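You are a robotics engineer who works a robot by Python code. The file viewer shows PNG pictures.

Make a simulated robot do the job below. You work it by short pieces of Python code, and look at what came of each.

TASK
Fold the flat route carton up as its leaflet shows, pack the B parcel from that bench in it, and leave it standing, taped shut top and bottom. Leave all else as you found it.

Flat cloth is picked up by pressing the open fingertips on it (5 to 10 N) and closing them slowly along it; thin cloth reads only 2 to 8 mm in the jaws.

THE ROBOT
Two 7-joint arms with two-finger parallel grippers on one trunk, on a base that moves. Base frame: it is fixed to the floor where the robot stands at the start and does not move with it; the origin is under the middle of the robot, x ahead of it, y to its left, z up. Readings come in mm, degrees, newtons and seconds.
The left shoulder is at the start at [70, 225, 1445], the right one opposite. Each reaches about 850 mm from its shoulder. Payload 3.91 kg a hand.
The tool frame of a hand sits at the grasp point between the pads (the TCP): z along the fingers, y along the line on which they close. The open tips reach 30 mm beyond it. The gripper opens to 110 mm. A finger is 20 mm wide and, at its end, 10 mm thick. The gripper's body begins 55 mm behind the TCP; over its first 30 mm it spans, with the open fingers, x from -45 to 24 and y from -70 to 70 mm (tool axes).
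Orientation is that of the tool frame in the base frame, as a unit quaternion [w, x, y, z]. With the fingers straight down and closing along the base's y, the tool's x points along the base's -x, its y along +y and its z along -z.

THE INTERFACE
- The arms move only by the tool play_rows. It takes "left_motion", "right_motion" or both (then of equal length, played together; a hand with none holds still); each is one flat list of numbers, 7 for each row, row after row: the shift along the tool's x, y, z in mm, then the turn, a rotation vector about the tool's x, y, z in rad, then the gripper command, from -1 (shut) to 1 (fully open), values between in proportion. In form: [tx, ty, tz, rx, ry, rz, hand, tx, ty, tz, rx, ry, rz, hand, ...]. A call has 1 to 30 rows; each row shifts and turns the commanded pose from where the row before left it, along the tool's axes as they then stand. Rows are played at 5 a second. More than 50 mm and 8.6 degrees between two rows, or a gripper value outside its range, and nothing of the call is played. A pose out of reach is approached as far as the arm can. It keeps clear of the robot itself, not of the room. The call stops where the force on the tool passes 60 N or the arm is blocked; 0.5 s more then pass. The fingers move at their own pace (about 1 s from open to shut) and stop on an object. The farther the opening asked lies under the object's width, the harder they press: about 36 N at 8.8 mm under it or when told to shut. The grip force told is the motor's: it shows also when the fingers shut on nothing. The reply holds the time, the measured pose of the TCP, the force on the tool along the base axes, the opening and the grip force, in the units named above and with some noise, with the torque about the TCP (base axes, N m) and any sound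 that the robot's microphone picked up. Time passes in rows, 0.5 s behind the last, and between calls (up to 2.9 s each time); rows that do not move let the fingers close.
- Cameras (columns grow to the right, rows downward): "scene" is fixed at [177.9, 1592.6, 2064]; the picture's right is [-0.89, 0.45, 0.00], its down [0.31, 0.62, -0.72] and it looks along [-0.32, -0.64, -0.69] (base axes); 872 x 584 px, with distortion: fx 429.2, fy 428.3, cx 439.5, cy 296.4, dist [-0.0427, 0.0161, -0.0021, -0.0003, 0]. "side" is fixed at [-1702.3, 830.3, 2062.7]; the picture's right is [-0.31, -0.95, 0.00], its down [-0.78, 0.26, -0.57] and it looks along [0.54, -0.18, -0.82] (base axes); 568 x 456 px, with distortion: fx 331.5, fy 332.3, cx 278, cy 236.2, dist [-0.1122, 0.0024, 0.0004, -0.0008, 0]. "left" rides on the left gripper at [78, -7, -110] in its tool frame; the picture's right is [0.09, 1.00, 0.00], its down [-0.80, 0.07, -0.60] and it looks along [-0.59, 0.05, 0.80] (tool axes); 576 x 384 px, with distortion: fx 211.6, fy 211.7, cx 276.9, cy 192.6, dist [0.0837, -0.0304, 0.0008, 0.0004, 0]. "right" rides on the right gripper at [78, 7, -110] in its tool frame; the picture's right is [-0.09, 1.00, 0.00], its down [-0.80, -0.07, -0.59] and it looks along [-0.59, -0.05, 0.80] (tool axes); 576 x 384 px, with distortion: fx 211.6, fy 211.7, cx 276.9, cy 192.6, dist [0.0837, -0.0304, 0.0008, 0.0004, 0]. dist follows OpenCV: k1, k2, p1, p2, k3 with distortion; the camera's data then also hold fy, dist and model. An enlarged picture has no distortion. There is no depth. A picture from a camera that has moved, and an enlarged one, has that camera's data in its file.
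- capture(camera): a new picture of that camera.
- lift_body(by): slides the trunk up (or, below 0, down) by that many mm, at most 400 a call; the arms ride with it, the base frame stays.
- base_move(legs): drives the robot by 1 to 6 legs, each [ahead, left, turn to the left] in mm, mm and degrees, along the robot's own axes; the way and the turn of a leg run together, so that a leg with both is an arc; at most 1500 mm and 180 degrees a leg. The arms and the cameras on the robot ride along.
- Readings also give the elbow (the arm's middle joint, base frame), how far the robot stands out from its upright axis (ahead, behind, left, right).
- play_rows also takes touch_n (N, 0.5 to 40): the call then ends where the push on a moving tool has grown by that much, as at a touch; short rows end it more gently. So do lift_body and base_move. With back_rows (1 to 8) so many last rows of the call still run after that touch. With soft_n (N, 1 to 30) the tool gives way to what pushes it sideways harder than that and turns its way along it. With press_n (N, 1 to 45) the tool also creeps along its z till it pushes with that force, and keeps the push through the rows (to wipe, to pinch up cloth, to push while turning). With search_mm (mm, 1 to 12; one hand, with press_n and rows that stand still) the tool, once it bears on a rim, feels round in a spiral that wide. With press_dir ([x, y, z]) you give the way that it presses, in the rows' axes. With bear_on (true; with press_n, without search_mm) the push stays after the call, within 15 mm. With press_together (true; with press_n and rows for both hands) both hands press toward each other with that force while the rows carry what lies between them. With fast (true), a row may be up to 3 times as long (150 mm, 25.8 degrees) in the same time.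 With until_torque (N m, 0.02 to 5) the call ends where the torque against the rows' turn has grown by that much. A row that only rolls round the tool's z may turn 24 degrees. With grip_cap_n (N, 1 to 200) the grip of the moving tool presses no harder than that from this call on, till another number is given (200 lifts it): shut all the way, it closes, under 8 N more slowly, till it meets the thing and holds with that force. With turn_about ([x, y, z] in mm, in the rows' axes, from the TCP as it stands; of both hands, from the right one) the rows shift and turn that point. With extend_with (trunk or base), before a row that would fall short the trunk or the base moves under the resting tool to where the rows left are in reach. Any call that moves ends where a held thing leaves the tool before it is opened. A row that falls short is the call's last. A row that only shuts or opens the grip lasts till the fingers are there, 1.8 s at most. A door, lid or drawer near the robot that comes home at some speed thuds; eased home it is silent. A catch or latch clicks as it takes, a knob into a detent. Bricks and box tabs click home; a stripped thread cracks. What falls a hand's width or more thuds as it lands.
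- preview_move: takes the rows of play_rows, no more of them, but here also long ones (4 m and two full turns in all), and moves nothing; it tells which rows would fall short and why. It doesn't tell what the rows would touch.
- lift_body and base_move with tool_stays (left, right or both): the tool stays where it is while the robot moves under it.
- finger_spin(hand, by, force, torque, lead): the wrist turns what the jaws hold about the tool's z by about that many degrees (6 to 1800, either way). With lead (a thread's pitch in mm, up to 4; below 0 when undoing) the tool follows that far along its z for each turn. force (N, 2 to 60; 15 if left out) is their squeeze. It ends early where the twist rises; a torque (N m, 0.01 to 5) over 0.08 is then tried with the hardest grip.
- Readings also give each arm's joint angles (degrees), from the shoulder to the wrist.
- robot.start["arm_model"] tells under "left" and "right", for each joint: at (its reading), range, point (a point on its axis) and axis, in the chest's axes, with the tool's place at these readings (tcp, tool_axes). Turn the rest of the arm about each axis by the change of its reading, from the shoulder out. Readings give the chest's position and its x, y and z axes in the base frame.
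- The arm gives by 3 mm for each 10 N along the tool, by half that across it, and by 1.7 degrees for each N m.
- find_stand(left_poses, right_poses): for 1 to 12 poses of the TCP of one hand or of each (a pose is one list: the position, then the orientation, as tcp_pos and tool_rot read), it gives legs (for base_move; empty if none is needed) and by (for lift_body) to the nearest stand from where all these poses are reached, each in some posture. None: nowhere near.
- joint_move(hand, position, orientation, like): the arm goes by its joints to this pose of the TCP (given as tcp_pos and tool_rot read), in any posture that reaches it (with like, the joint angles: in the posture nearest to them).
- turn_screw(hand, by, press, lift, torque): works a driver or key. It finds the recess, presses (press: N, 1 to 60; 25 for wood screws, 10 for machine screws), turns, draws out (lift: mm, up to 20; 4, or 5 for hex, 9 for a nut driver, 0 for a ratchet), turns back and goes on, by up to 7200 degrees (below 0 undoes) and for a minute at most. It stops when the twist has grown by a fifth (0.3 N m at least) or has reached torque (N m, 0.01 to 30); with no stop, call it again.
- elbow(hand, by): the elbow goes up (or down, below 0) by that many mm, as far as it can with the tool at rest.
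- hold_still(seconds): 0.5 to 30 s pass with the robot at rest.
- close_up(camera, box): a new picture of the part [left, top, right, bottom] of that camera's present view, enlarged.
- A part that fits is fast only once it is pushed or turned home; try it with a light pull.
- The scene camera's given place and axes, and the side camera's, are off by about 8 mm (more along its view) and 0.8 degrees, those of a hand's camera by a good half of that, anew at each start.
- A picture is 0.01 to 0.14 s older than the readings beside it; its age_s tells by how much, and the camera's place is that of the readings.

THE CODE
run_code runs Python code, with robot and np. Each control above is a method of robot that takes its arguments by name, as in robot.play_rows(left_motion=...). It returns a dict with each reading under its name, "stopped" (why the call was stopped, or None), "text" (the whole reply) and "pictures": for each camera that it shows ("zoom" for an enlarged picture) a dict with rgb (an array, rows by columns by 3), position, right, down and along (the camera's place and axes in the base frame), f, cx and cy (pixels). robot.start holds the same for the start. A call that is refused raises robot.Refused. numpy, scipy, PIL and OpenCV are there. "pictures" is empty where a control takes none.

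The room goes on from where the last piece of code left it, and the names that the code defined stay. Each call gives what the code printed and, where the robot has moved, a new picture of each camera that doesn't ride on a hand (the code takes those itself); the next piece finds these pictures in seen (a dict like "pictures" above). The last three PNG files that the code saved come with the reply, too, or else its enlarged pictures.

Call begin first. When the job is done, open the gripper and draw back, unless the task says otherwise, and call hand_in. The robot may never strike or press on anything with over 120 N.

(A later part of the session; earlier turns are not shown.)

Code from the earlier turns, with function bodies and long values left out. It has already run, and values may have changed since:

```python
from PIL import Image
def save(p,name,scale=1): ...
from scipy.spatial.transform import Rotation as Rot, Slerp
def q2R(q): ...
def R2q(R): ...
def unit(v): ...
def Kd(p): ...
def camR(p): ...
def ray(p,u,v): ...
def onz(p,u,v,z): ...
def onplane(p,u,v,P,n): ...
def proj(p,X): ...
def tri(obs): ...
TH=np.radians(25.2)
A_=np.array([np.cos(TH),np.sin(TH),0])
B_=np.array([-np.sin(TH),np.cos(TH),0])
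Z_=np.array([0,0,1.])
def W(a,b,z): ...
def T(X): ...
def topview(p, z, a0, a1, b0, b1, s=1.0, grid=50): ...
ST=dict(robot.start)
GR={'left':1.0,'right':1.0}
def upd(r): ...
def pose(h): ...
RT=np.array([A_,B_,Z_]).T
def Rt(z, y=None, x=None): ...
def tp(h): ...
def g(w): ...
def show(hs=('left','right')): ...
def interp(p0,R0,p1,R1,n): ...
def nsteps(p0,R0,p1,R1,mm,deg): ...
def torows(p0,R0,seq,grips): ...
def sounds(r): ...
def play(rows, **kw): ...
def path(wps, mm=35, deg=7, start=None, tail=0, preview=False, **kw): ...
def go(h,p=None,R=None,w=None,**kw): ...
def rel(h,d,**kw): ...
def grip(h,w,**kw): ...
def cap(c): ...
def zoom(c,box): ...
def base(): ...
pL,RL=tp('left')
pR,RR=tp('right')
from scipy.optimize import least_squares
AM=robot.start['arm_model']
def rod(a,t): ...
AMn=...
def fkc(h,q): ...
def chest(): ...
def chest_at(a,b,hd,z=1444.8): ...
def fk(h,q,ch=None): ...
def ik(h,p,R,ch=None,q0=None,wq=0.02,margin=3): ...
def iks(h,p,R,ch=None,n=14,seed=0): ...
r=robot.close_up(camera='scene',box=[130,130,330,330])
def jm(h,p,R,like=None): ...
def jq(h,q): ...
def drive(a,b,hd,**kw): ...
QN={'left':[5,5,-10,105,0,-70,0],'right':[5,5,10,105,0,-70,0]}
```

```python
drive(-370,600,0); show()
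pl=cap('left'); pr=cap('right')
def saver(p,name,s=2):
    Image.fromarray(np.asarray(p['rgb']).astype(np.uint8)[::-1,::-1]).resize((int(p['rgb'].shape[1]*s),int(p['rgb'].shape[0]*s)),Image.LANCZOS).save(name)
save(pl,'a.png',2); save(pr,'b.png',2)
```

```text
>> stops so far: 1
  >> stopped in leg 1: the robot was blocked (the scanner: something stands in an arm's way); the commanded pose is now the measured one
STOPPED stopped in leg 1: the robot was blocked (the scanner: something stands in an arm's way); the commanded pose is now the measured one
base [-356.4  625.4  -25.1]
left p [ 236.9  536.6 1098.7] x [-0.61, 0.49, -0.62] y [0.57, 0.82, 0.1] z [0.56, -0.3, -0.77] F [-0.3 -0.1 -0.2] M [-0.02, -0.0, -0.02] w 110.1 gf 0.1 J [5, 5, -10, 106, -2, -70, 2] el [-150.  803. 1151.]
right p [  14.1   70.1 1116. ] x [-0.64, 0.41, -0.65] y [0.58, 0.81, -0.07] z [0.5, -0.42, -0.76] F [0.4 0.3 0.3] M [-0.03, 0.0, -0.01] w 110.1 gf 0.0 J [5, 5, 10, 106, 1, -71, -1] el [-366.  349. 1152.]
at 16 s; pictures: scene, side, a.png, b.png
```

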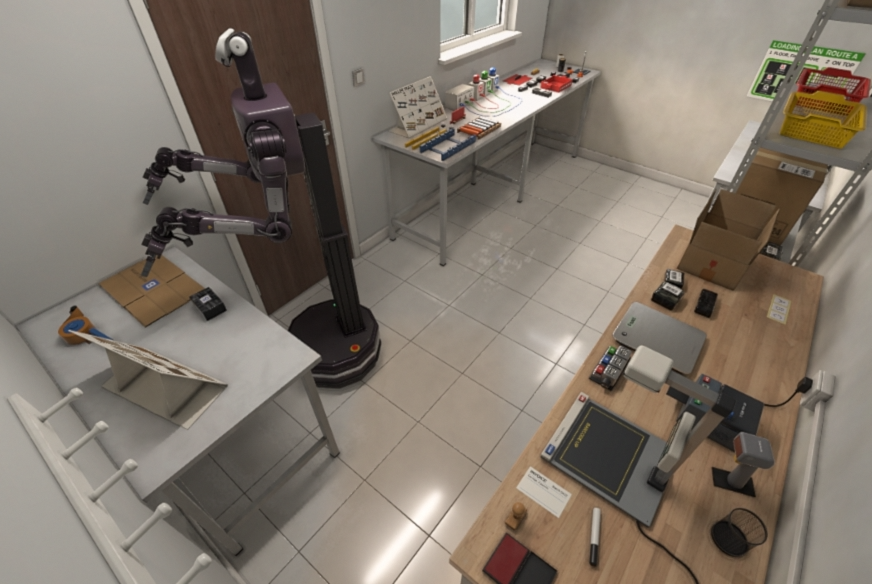

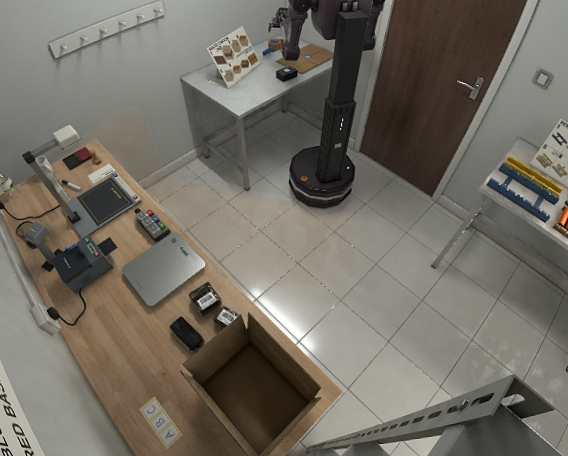

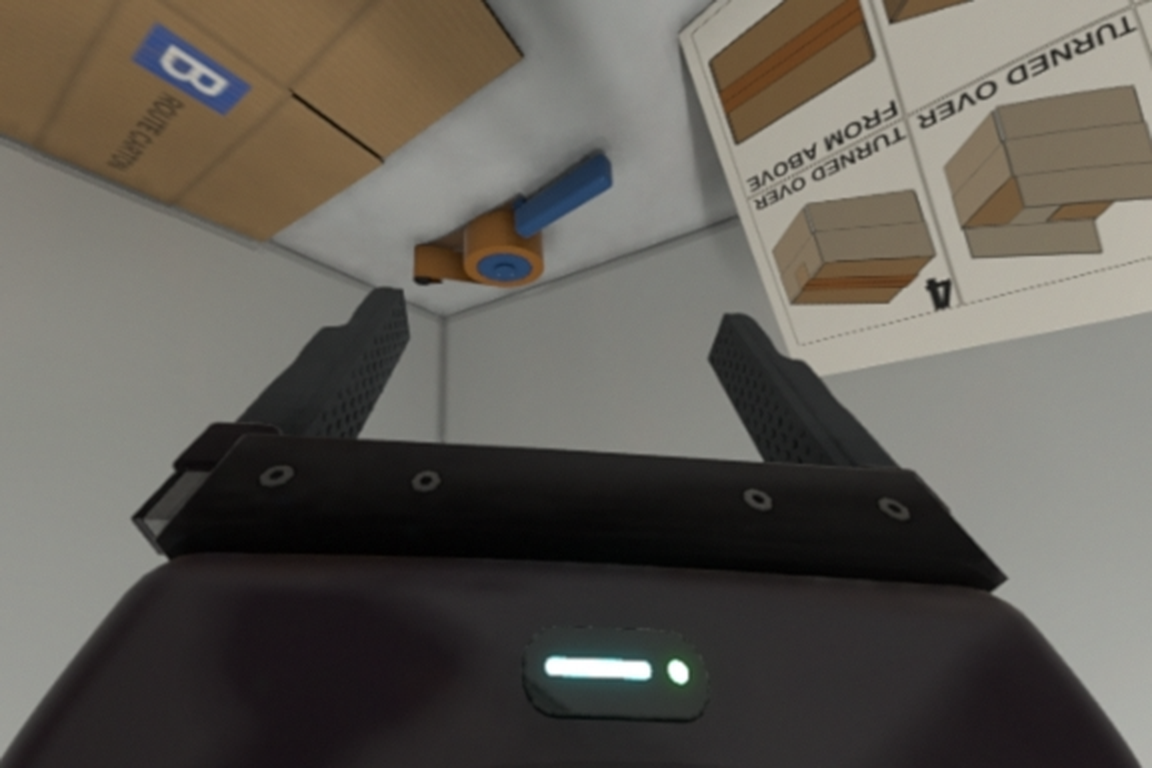

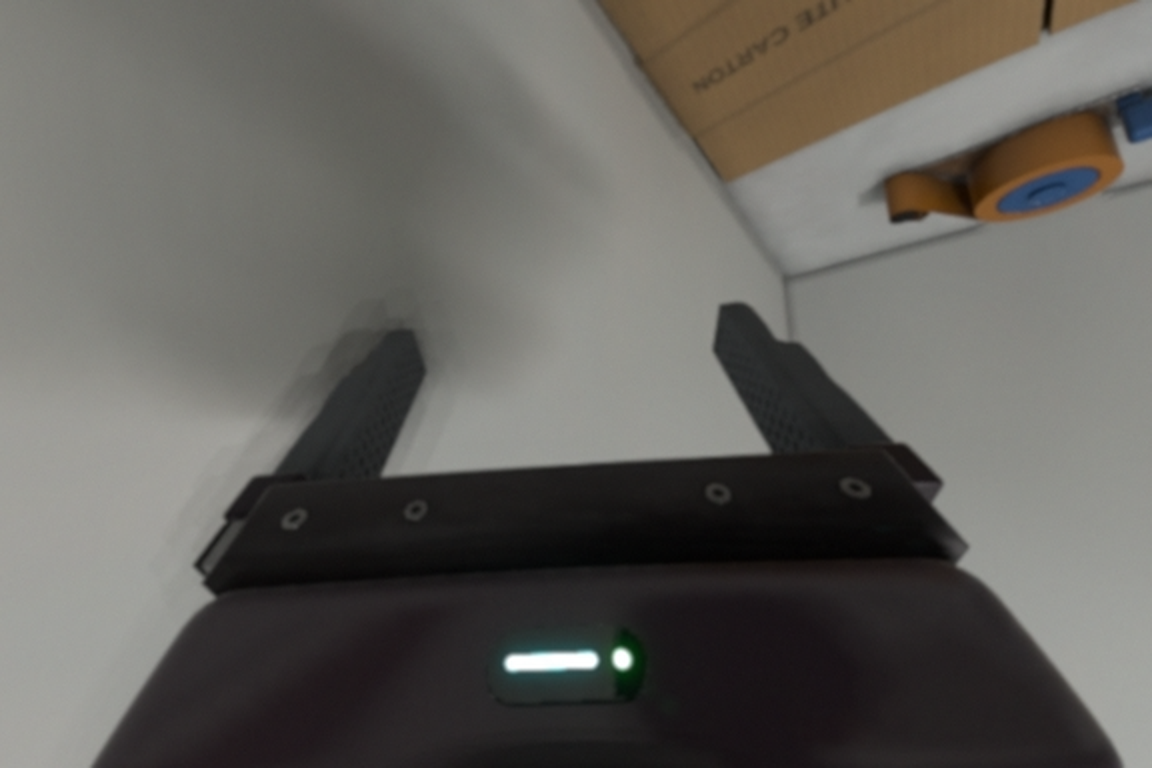

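```python
a0,b0,_=base(); drive(a0,b0,0); show()
go('left',[190,790,1060],Rt([0.35,-0.0,-0.9],y=[0,1,0]))
show('left')
pl=cap('left'); saver(pl,'a.png',2)
```

```text
>> stops so far: 1
base [-361.6  620.8   -0.2]
left p [ 220.1  797.7 1099.1] x [-0.76, 0.19, -0.63] y [0.17, 0.98, 0.09] z [0.63, -0.04, -0.77] F [-0.7 -0.1 -0.1] M [-0.03, -0.02, -0.01] w 110.1 gf 0.0 J [5, 5, -10, 106, -2, -70, 2] el [-243.  874. 1151.]
right p [ 210.8  279.9 1115.7] x [-0.76, 0.1, -0.65] y [0.19, 0.98, -0.07] z [0.62, -0.18, -0.76] F [-0.6 -1.4 -0.8] M [-0.04, -0.01, 0.02] w 110.1 gf 0.1 J [5, 5, 10, 106, 1, -71, -1] el [-248.  370. 1146.]
  >> left joints allow a turn about the tool's z of: [290.0, -150.0]
  >> stops so far: 1
left p [ 189.   790.1 1059.3] x [-0.93, 0.0, -0.36] y [0.0, 1.0, 0.0] z [0.36, 0.0, -0.93] F [ 0.3 -0.6  0.3] M [-0.01, 0.0, -0.02] w 110.1 gf 0.1 J [8, 3, -11, 100, 4, -86, 8] el [-229.  857. 1151.]
at 19 s; pictures: scene, side, a.png
```

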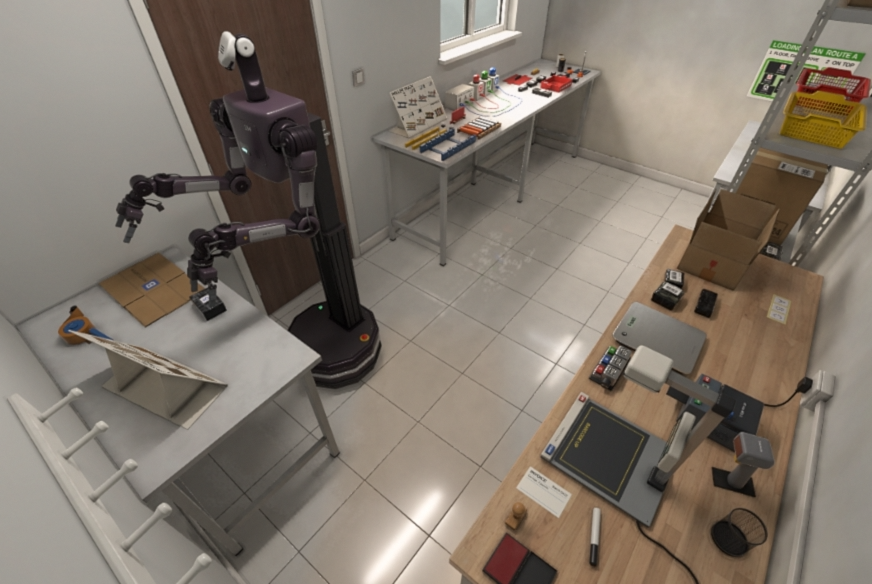

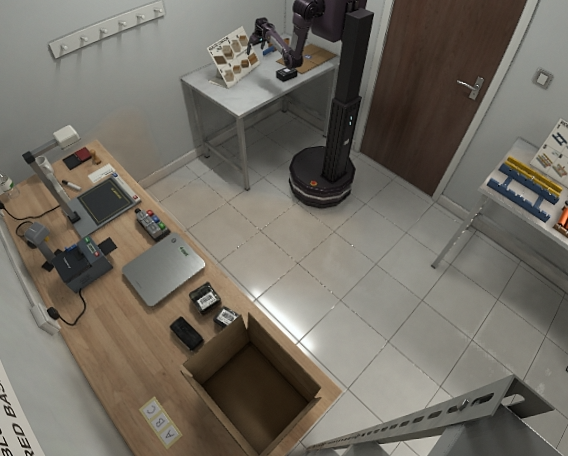

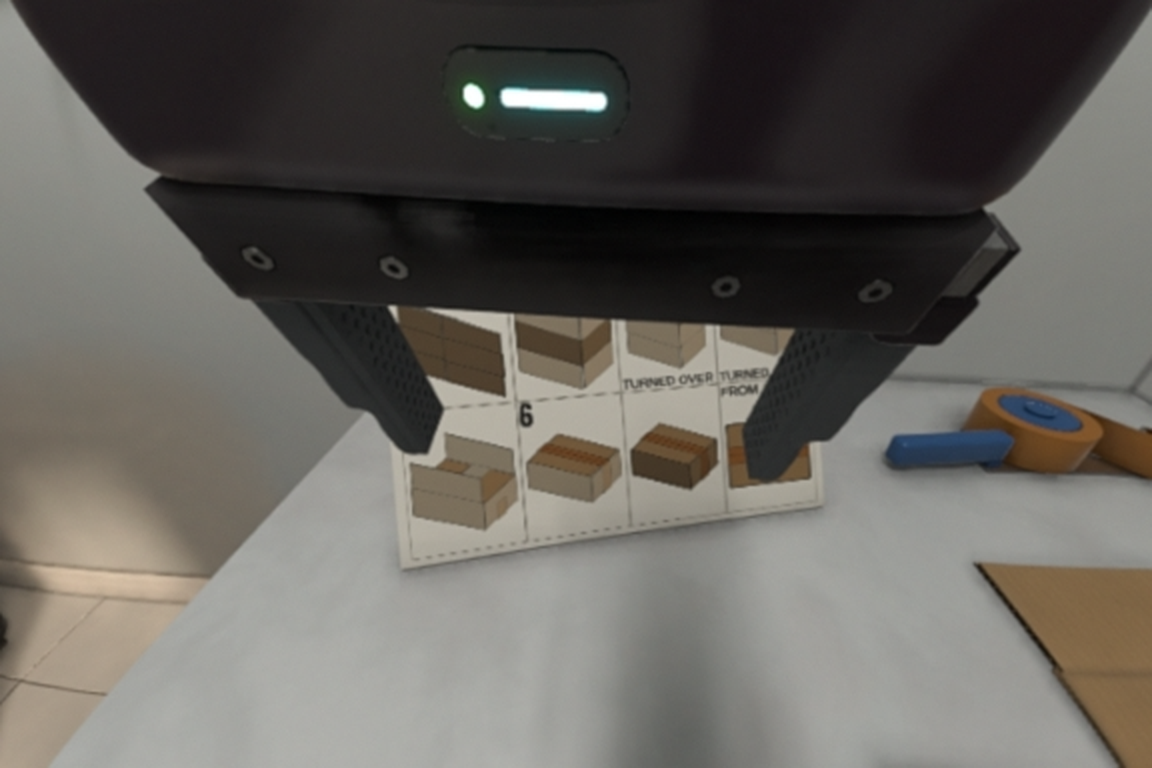

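```python
go('left',[240,770,1080],Rt([0.72,0.1,-0.7],y=[-0.2,1,0]))
def zoomat(c,Xt,half,pic=None):
    p=pic or cap(c); uv=proj(p,W(*Xt))[0]
    H,Wd=p['rgb'].shape[:2]; hw=half; hh=half*H/Wd
    u=np.clip(uv[0],hw,Wd-hw); v=np.clip(uv[1],hh,H-hh)
    return zoom(c,[u-hw,v-hh,u+hw,v+hh])
pl=cap('left'); saver(pl,'a.png',1)
z=zoomat('left',[400,770,930],135,pl); saver(z,'b.png',2.2)
```

```text
>> left joints allow a turn about the tool's z of: [350.0, -70.0]
  >> stops so far: 1
at 21 s; pictures: scene, side, a.png, b.png
```

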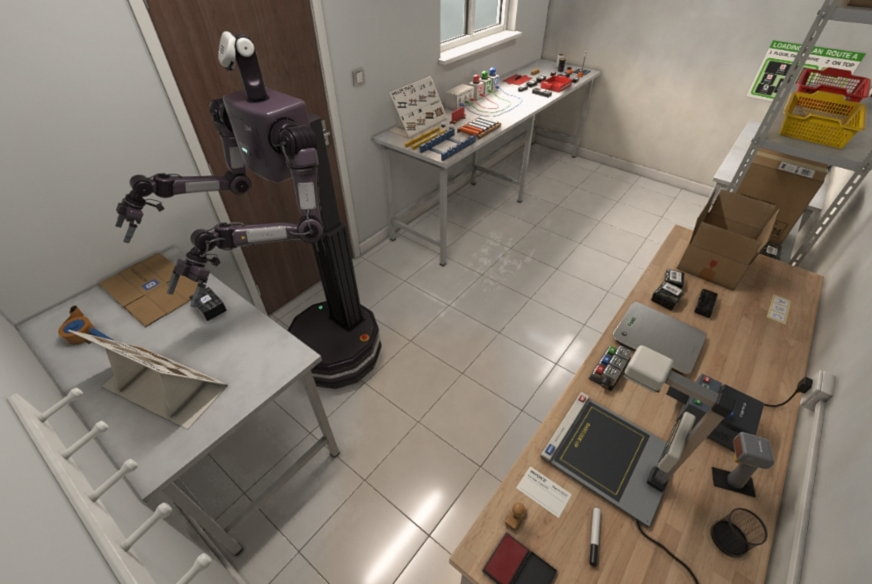

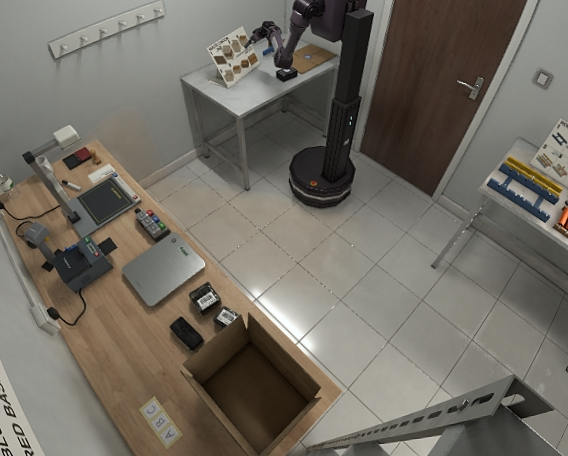

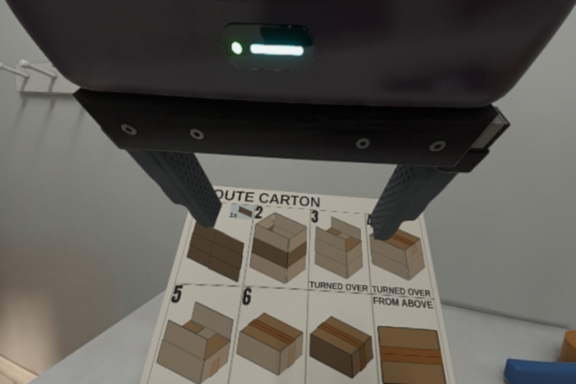

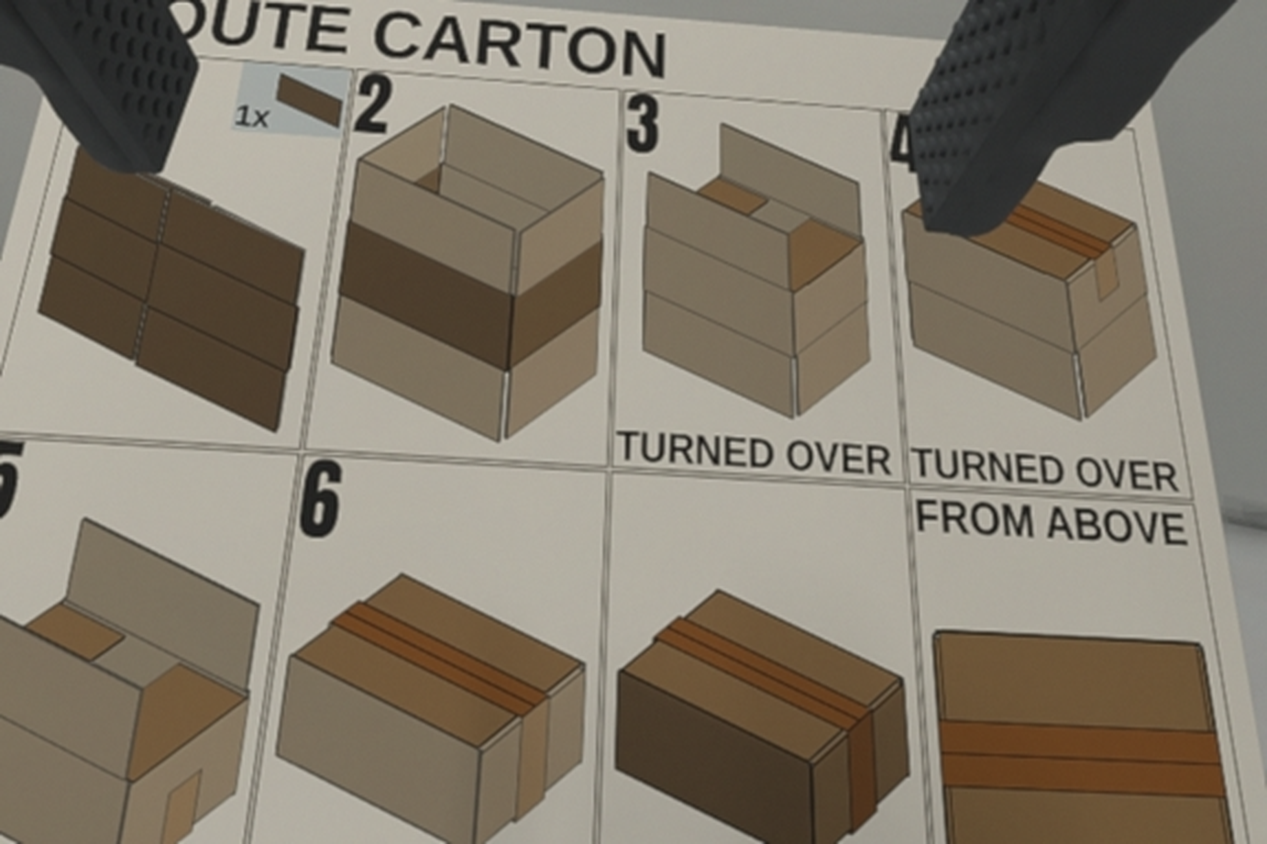

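```python
_s=sounds
def sounds(r):
    for l in r['text'].split('\n'):
        key=l.split(':')[0]
        if key not in robot.start and l.strip() and not l.startswith('at ') and 'joints allow' not in l and not l.startswith('stops so far'): print('  >>',l)
go('left',[100,770,1050],Rt([0.3,0.0,-0.95],y=[0,1,0]))
drive(-210,560,0)
go('right',[400,270,980],Rt([0.15,0,-1],y=[0,1,0])); show()
pr=cap('right'); saver(pr,'a.png',2)
G1=zoomat('right',[520,270,810],110,pr); saver(G1,'b.png',2)
```

```text
base [-206.4  567.4    0. ]
left p [ 250.2  710.6 1051.9] x [-0.96, -0.0, -0.3] y [-0.01, 1.0, 0.0] z [0.3, 0.01, -0.96] F [-0.1  0.2 -0.3] M [-0.02, 0.03, 0.0] w 110.1 gf 0.0 J [-4, 8, -19, 113, 11, -91, 10] el [-141.  826. 1148.]
right p [398.8 268.  979.6] x [-0.99, -0.0, -0.15] y [-0.0, 1.0, -0.0] z [0.15, -0.0, -0.99] F [ 0.1  0.3 -0.9] M [0.05, 0.01, 0.0] w 110.1 gf 0.1 J [26, 3, 8, 64, -4, -82, -5] el [   9.  318. 1185.]
at 27 s; pictures: scene, side, a.png, b.png
```

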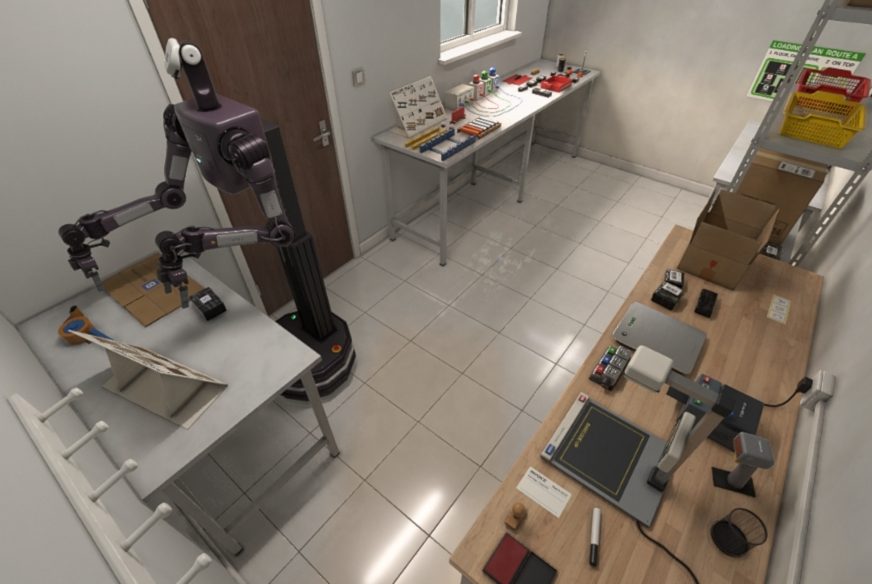

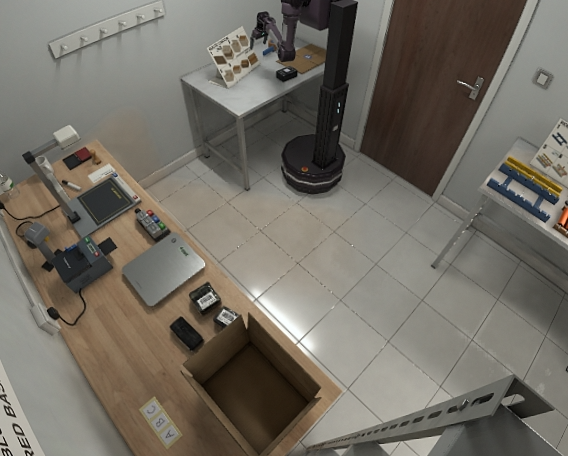

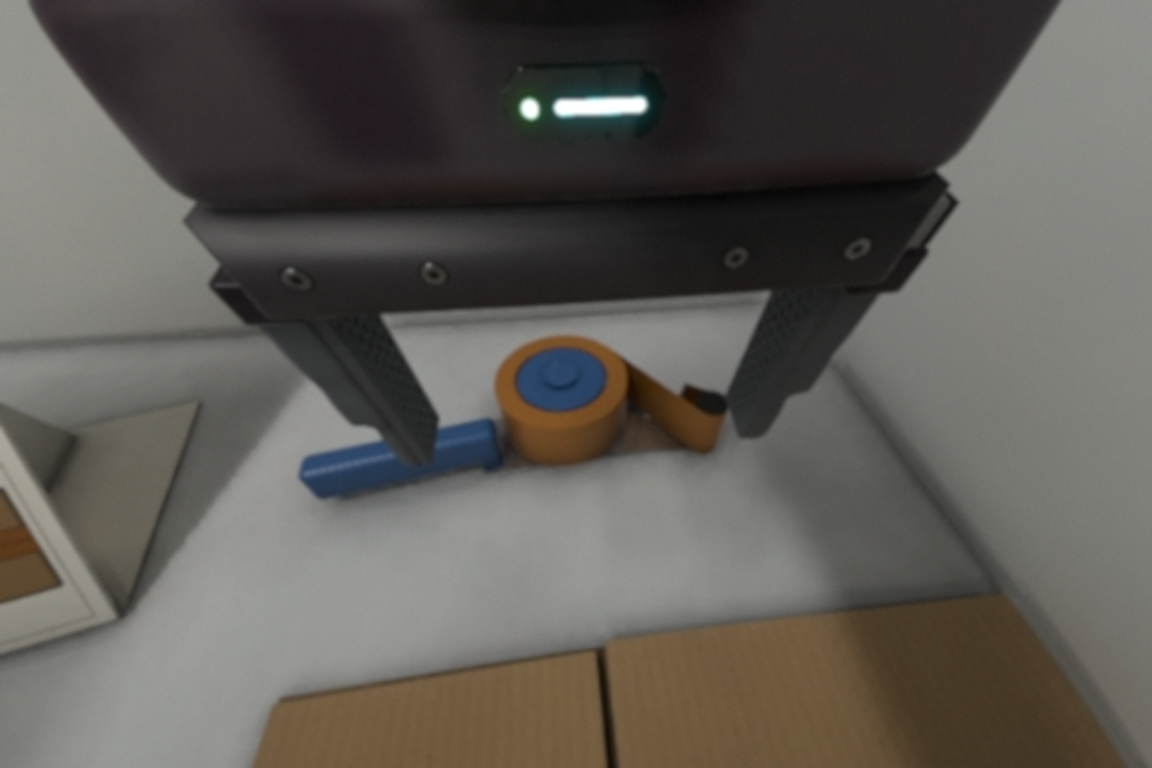

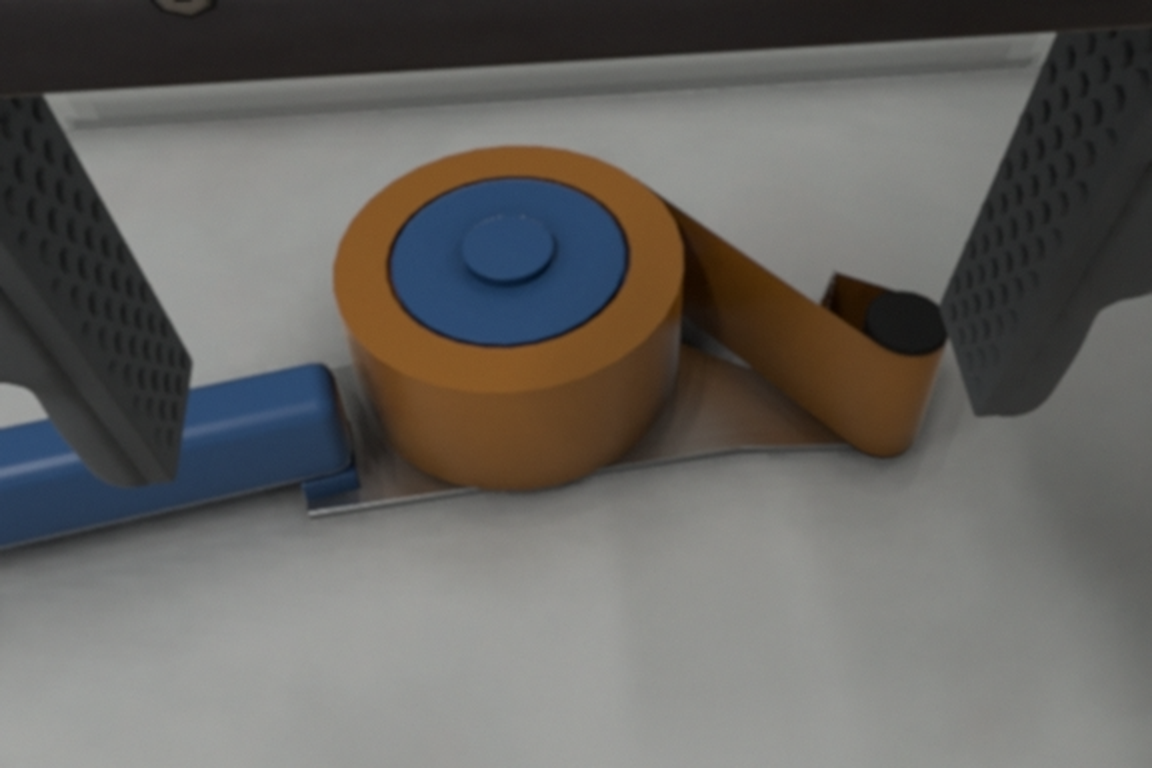

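```python
go('right',[545,200,925],Rt([-0.05,0,-1],y=[0,1,0])); show('right')
pr=cap('right'); G2f=pr; saver(pr,'a.png',2)
G2=zoomat('right',[520,170,810],70,pr); saver(G2,'b.png',2)
Image.fromarray(topview(pr,836,400,650,50,450,3,grid=25)).save('c.png')
```

```text
>> right hand out of reach, approached as far as the arm can: row 3 (row 3: the arm is stretched; short by 32.0 mm and 2.0 degrees)
right p [460.9 240.6 958.9] x [-1.0, -0.0, -0.07] y [-0.0, 1.0, -0.0] z [0.07, -0.0, -1.0] F [ 0.6 -0.9 -0.4] M [0.02, 0.0, 0.01] w 110.1 gf 0.2 J [57, 8, 5, 11, -2, -64, -8] el [ 121.  291. 1302.]
at 28 s; pictures: scene, side, a.png, b.png, c.png
```

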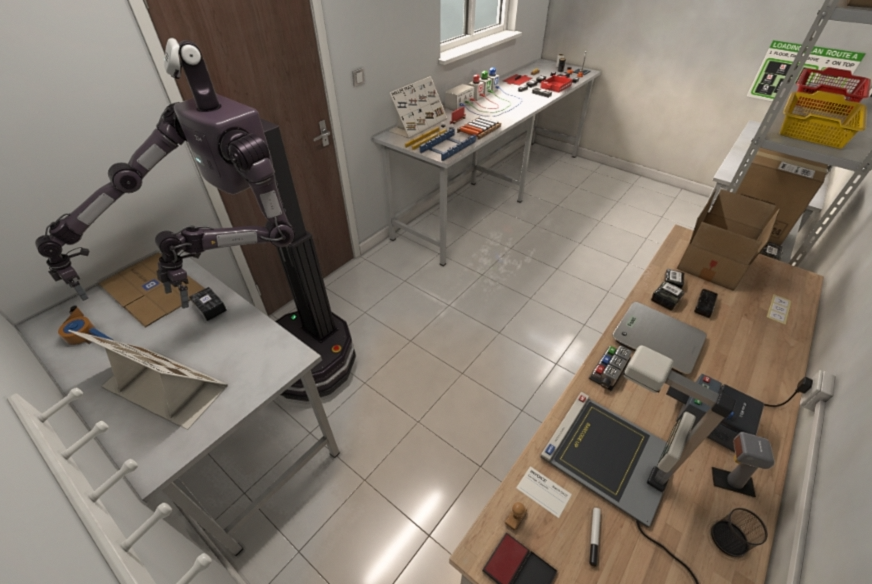

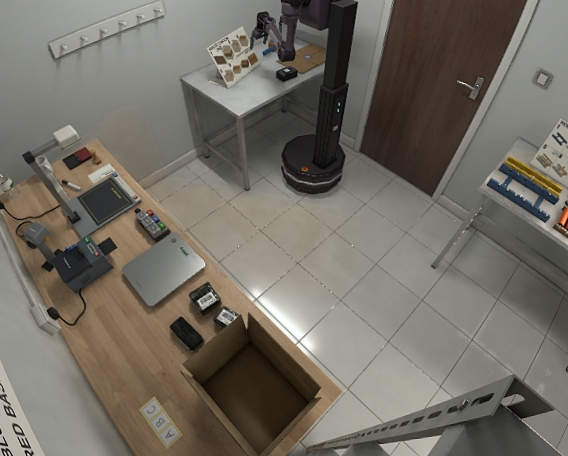

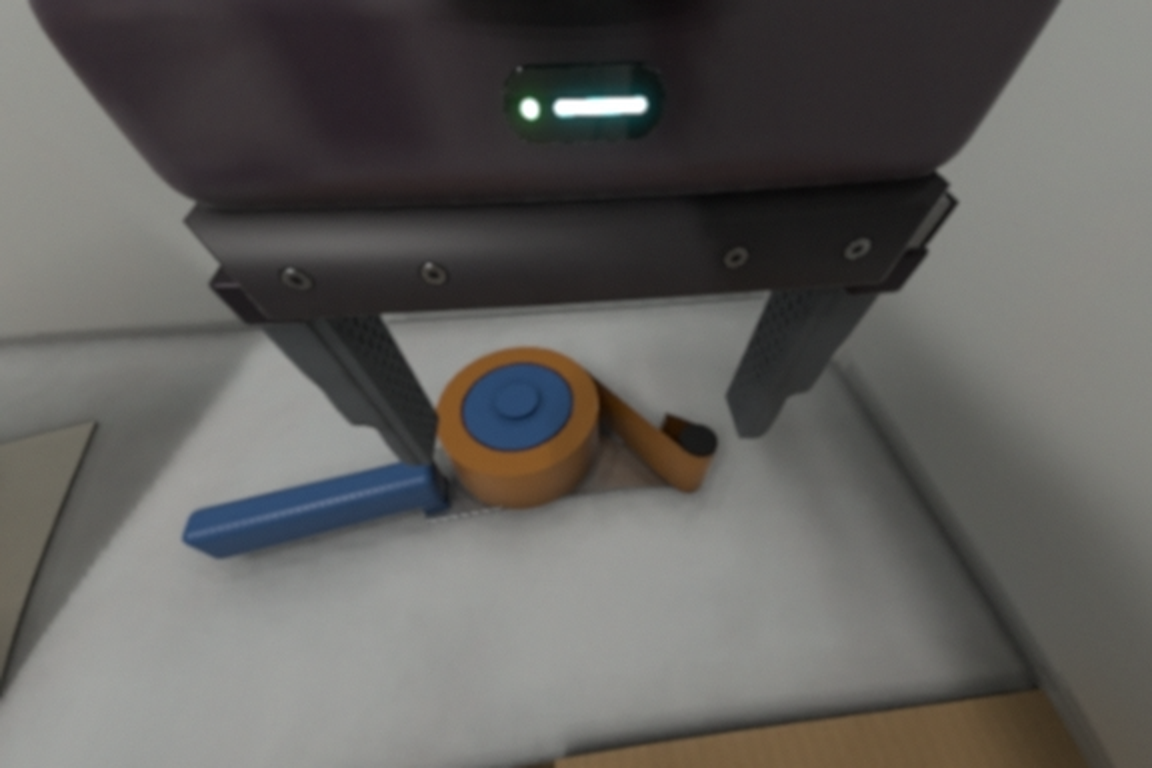

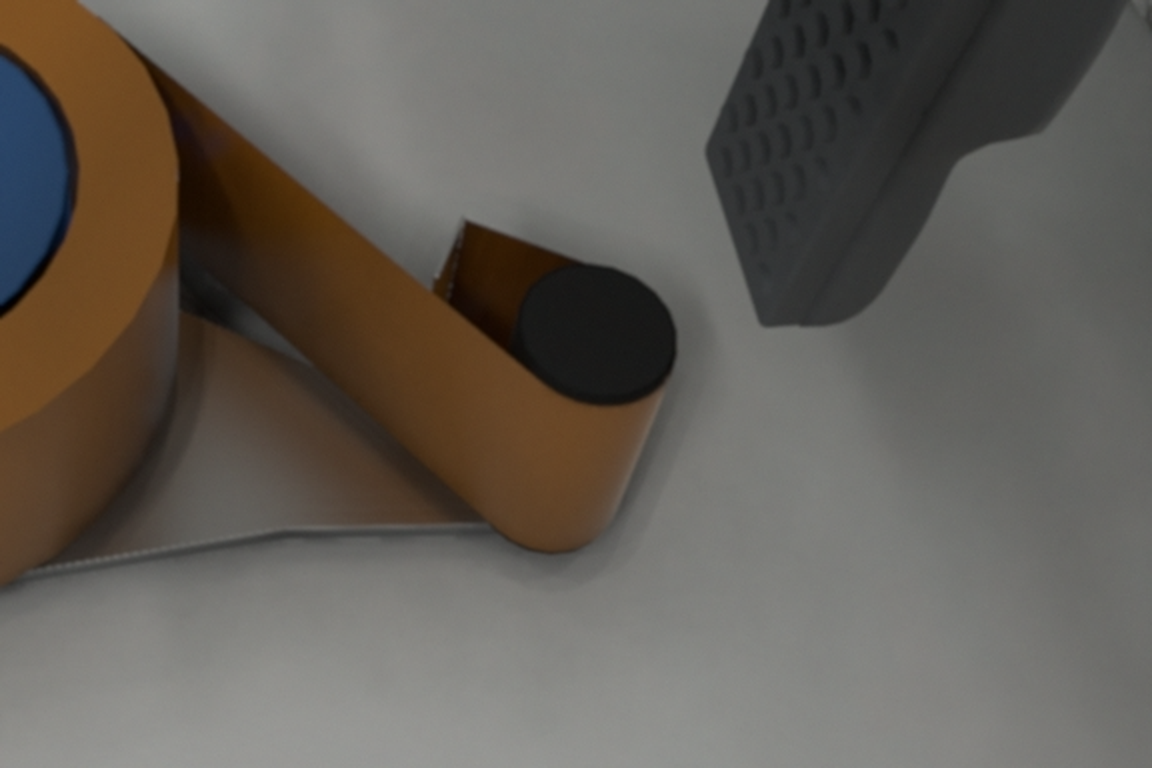

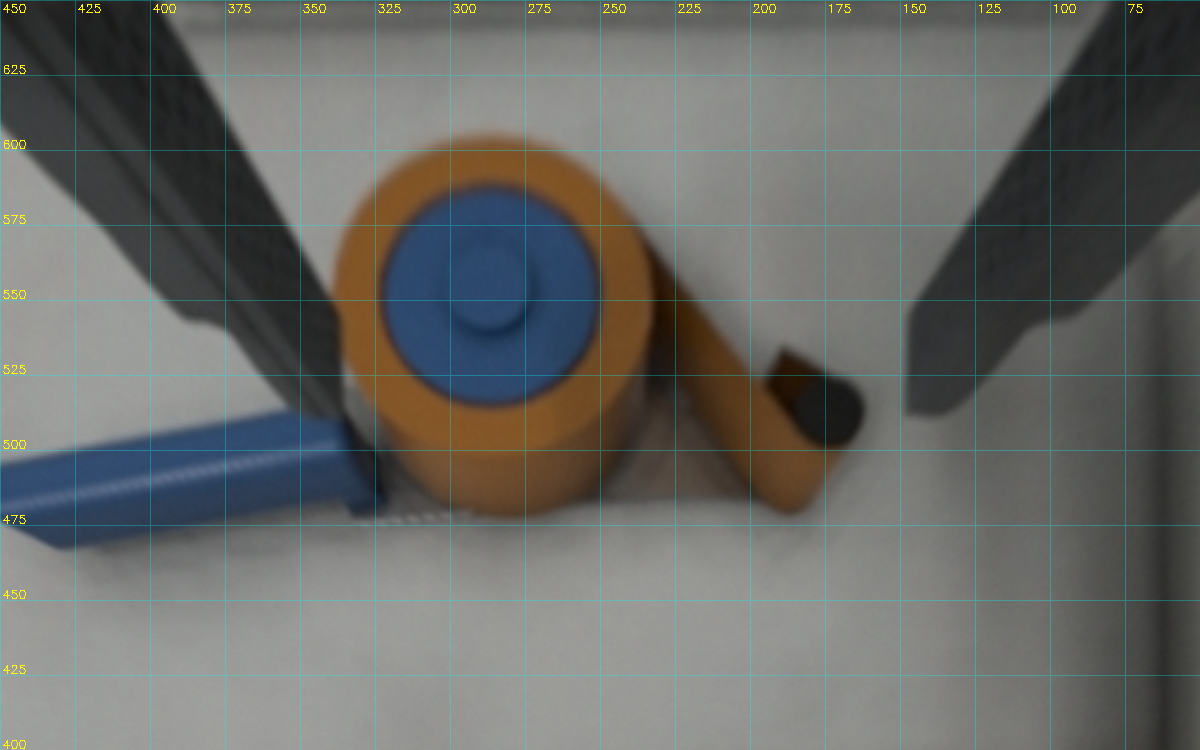

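```python
def lift(by,**kw):
    r=upd(robot.lift_body(by=float(by),**kw)); sounds(r)
    if r['stopped']: print('STOPPED',r['stopped'])
    print('chest z',ST['chest position'][2]); return r
go('right',[400,240,1040],Rt([0.07,0,-1],y=[0,1,0]))
go('left',[150,720,1052],Rt([0.3,0,-0.95],y=[0,1,0]))
lift(-130)
go('right',[530,200,915],Rt([-0.1,0,-1],y=[0,1,0])); show()
pr=cap('right'); G3f=pr; saver(pr,'a.png',2)
G3=zoomat('right',[520,185,820],60,pr); saver(G3,'b.png',2)
Image.fromarray(topview(pr,836,400,650,100,500,3,grid=25)).save('c.png')
```

```text
chest z 1315.4
  >> right hand out of reach, approached as far as the arm can: row 3 (row 3: the arm is stretched; short by 28.0 mm and 2.0 degrees)
left p [152.5 720.9 920.2] x [-0.95, 0.0, -0.3] y [0.0, 1.0, -0.0] z [0.3, -0.0, -0.95] F [ 0.  -0.4 -0.4] M [-0.0, 0.02, 0.0] w 110.1 gf 0.0 J [-22, 18, -22, 130, 16, -87, 13] el [-227.  876. 1041.]
right p [471.4 219.8 912. ] x [-1.0, 0.0, 0.02] y [0.0, 1.0, 0.0] z [-0.02, 0.0, -1.0] F [-0.1 -0.9 -0.2] M [-0.02, -0.01, 0.01] w 110.1 gf 0.0 J [63, 11, 3, 14, -12, -79, 0] el [ 129.  281. 1200.]
at 34 s; pictures: scene, side, a.png, b.png, c.png
```

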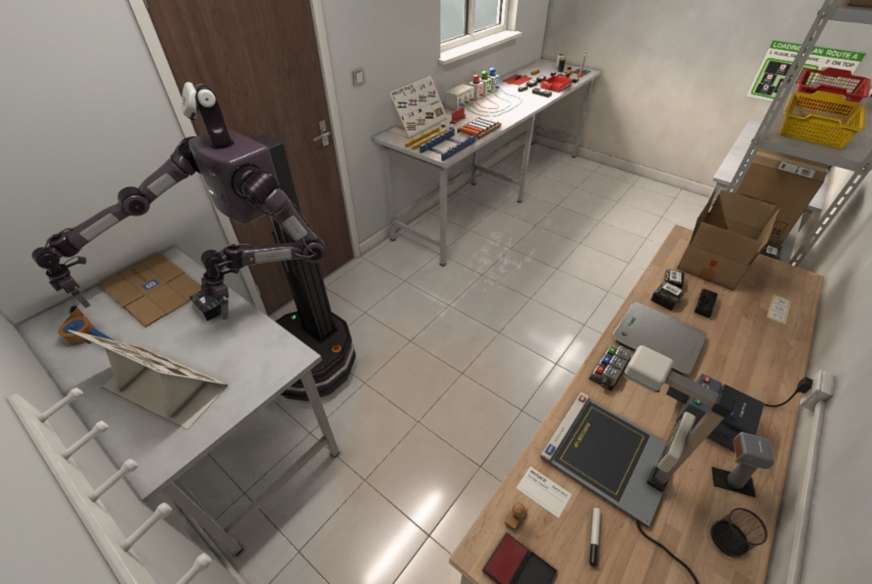

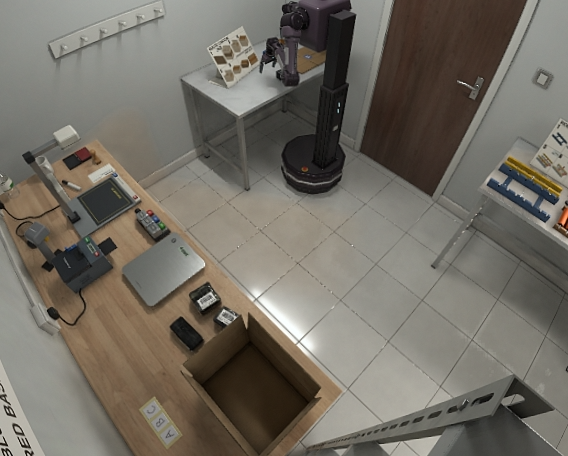

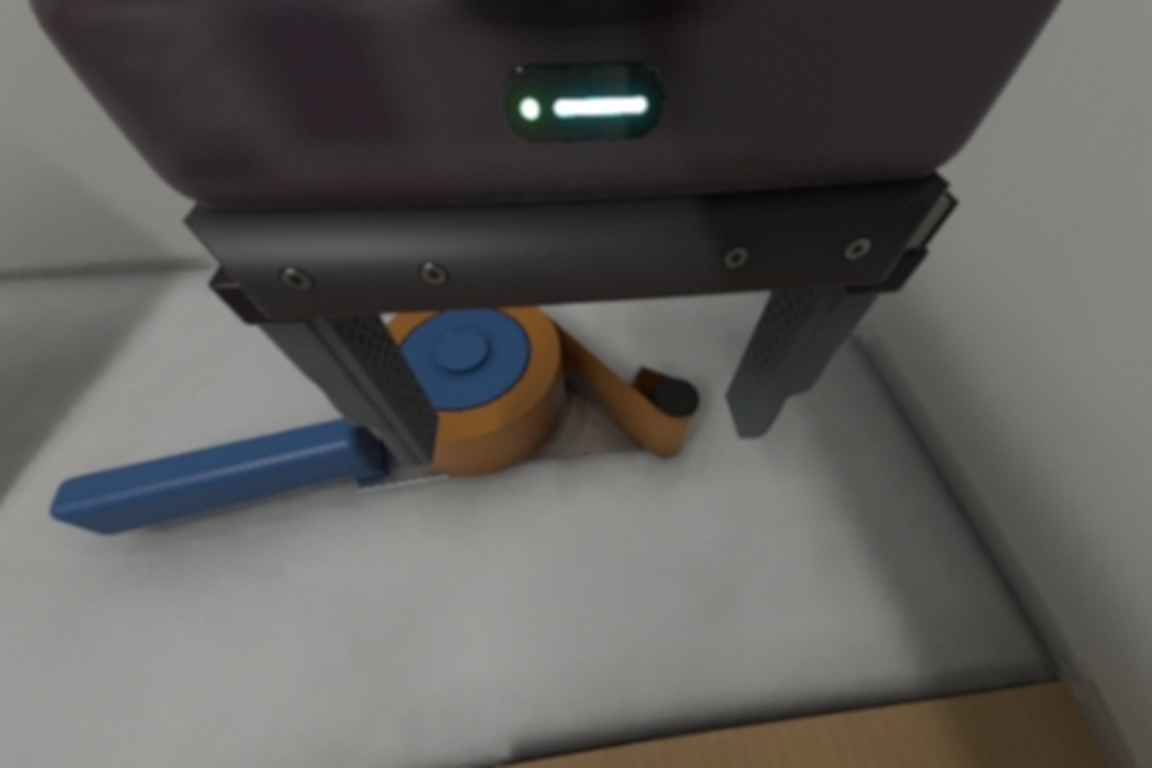

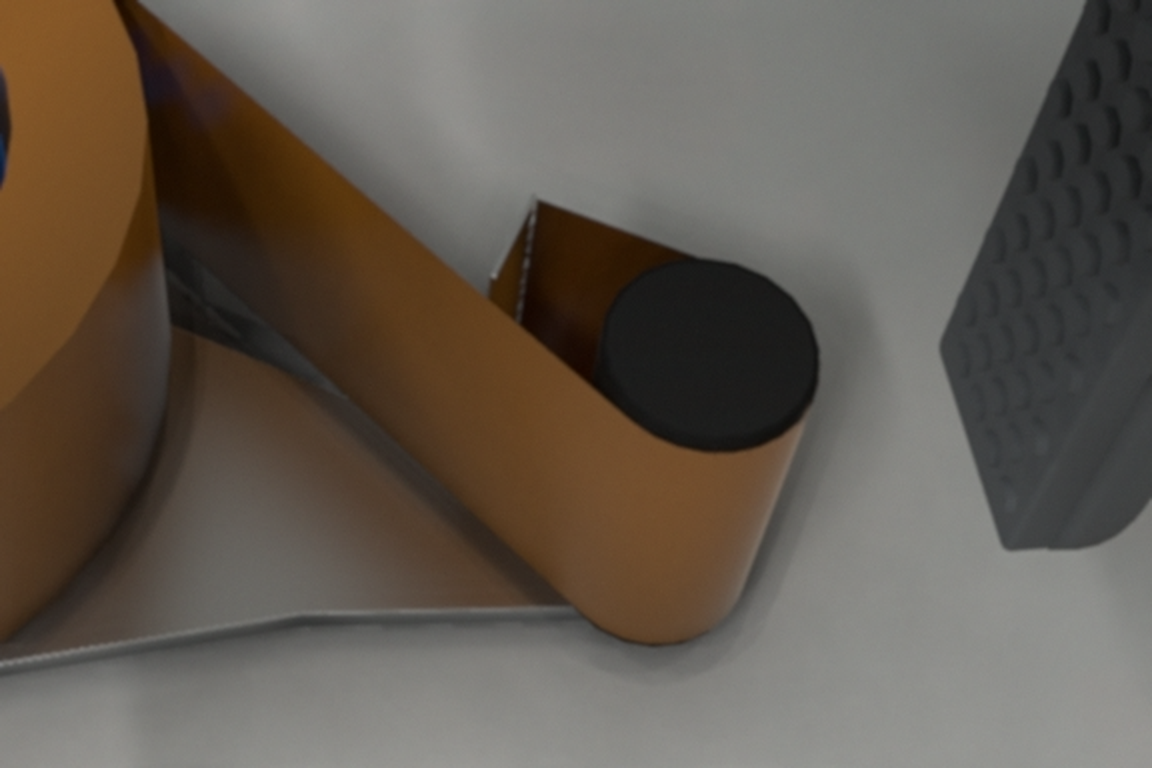

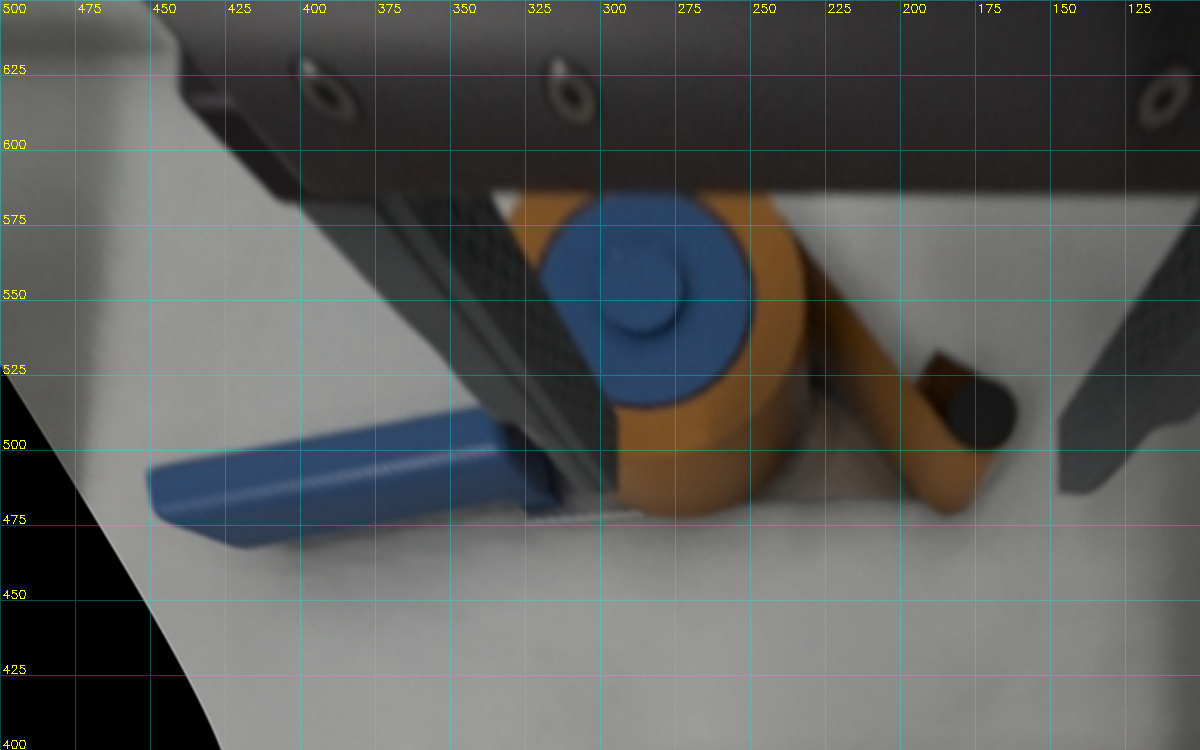

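```python
go('right',[330,260,930],Rt([0.3,0,-0.95],y=[0,1,0]))
pr=cap('right'); CT1=pr
Image.fromarray(topview(pr,790,30,400,-30,480,2.2,grid=25)).save('c.png')
drive(-500,560,0)
go('right',[40,230,850],Rt([0.9,0,-0.42],y=[0,1,0])); show()
pr=cap('right'); saver(pr,'a.png',2); CE1=pr
CE2=zoomat('right',[72,215,790],70,pr); saver(CE2,'b.png',2)
```

```text
base [-510.3  559.9   -0.5]
left p [-147.5  715.   919.3] x [-0.95, 0.0, -0.3] y [0.0, 1.0, -0.0] z [0.3, -0.0, -0.95] F [-0.1  1.3  0.5] M [0.01, 0.0, -0.02] w 110.1 gf 0.0 J [-21, 18, -22, 129, 16, -87, 13] el [-525.  866. 1039.]
right p [ 40.6 228.1 849.2] x [-0.42, 0.0, -0.91] y [0.0, 1.0, -0.0] z [0.91, -0.0, -0.42] F [ 0.4 -0.8  0.5] M [-0.01, -0.03, 0.0] w 110.1 gf 0.1 J [-10, 6, 14, 88, -15, -13, 5] el [-475.  299. 1017.]
at 40 s; pictures: scene, side, c.png, a.png, b.png
```

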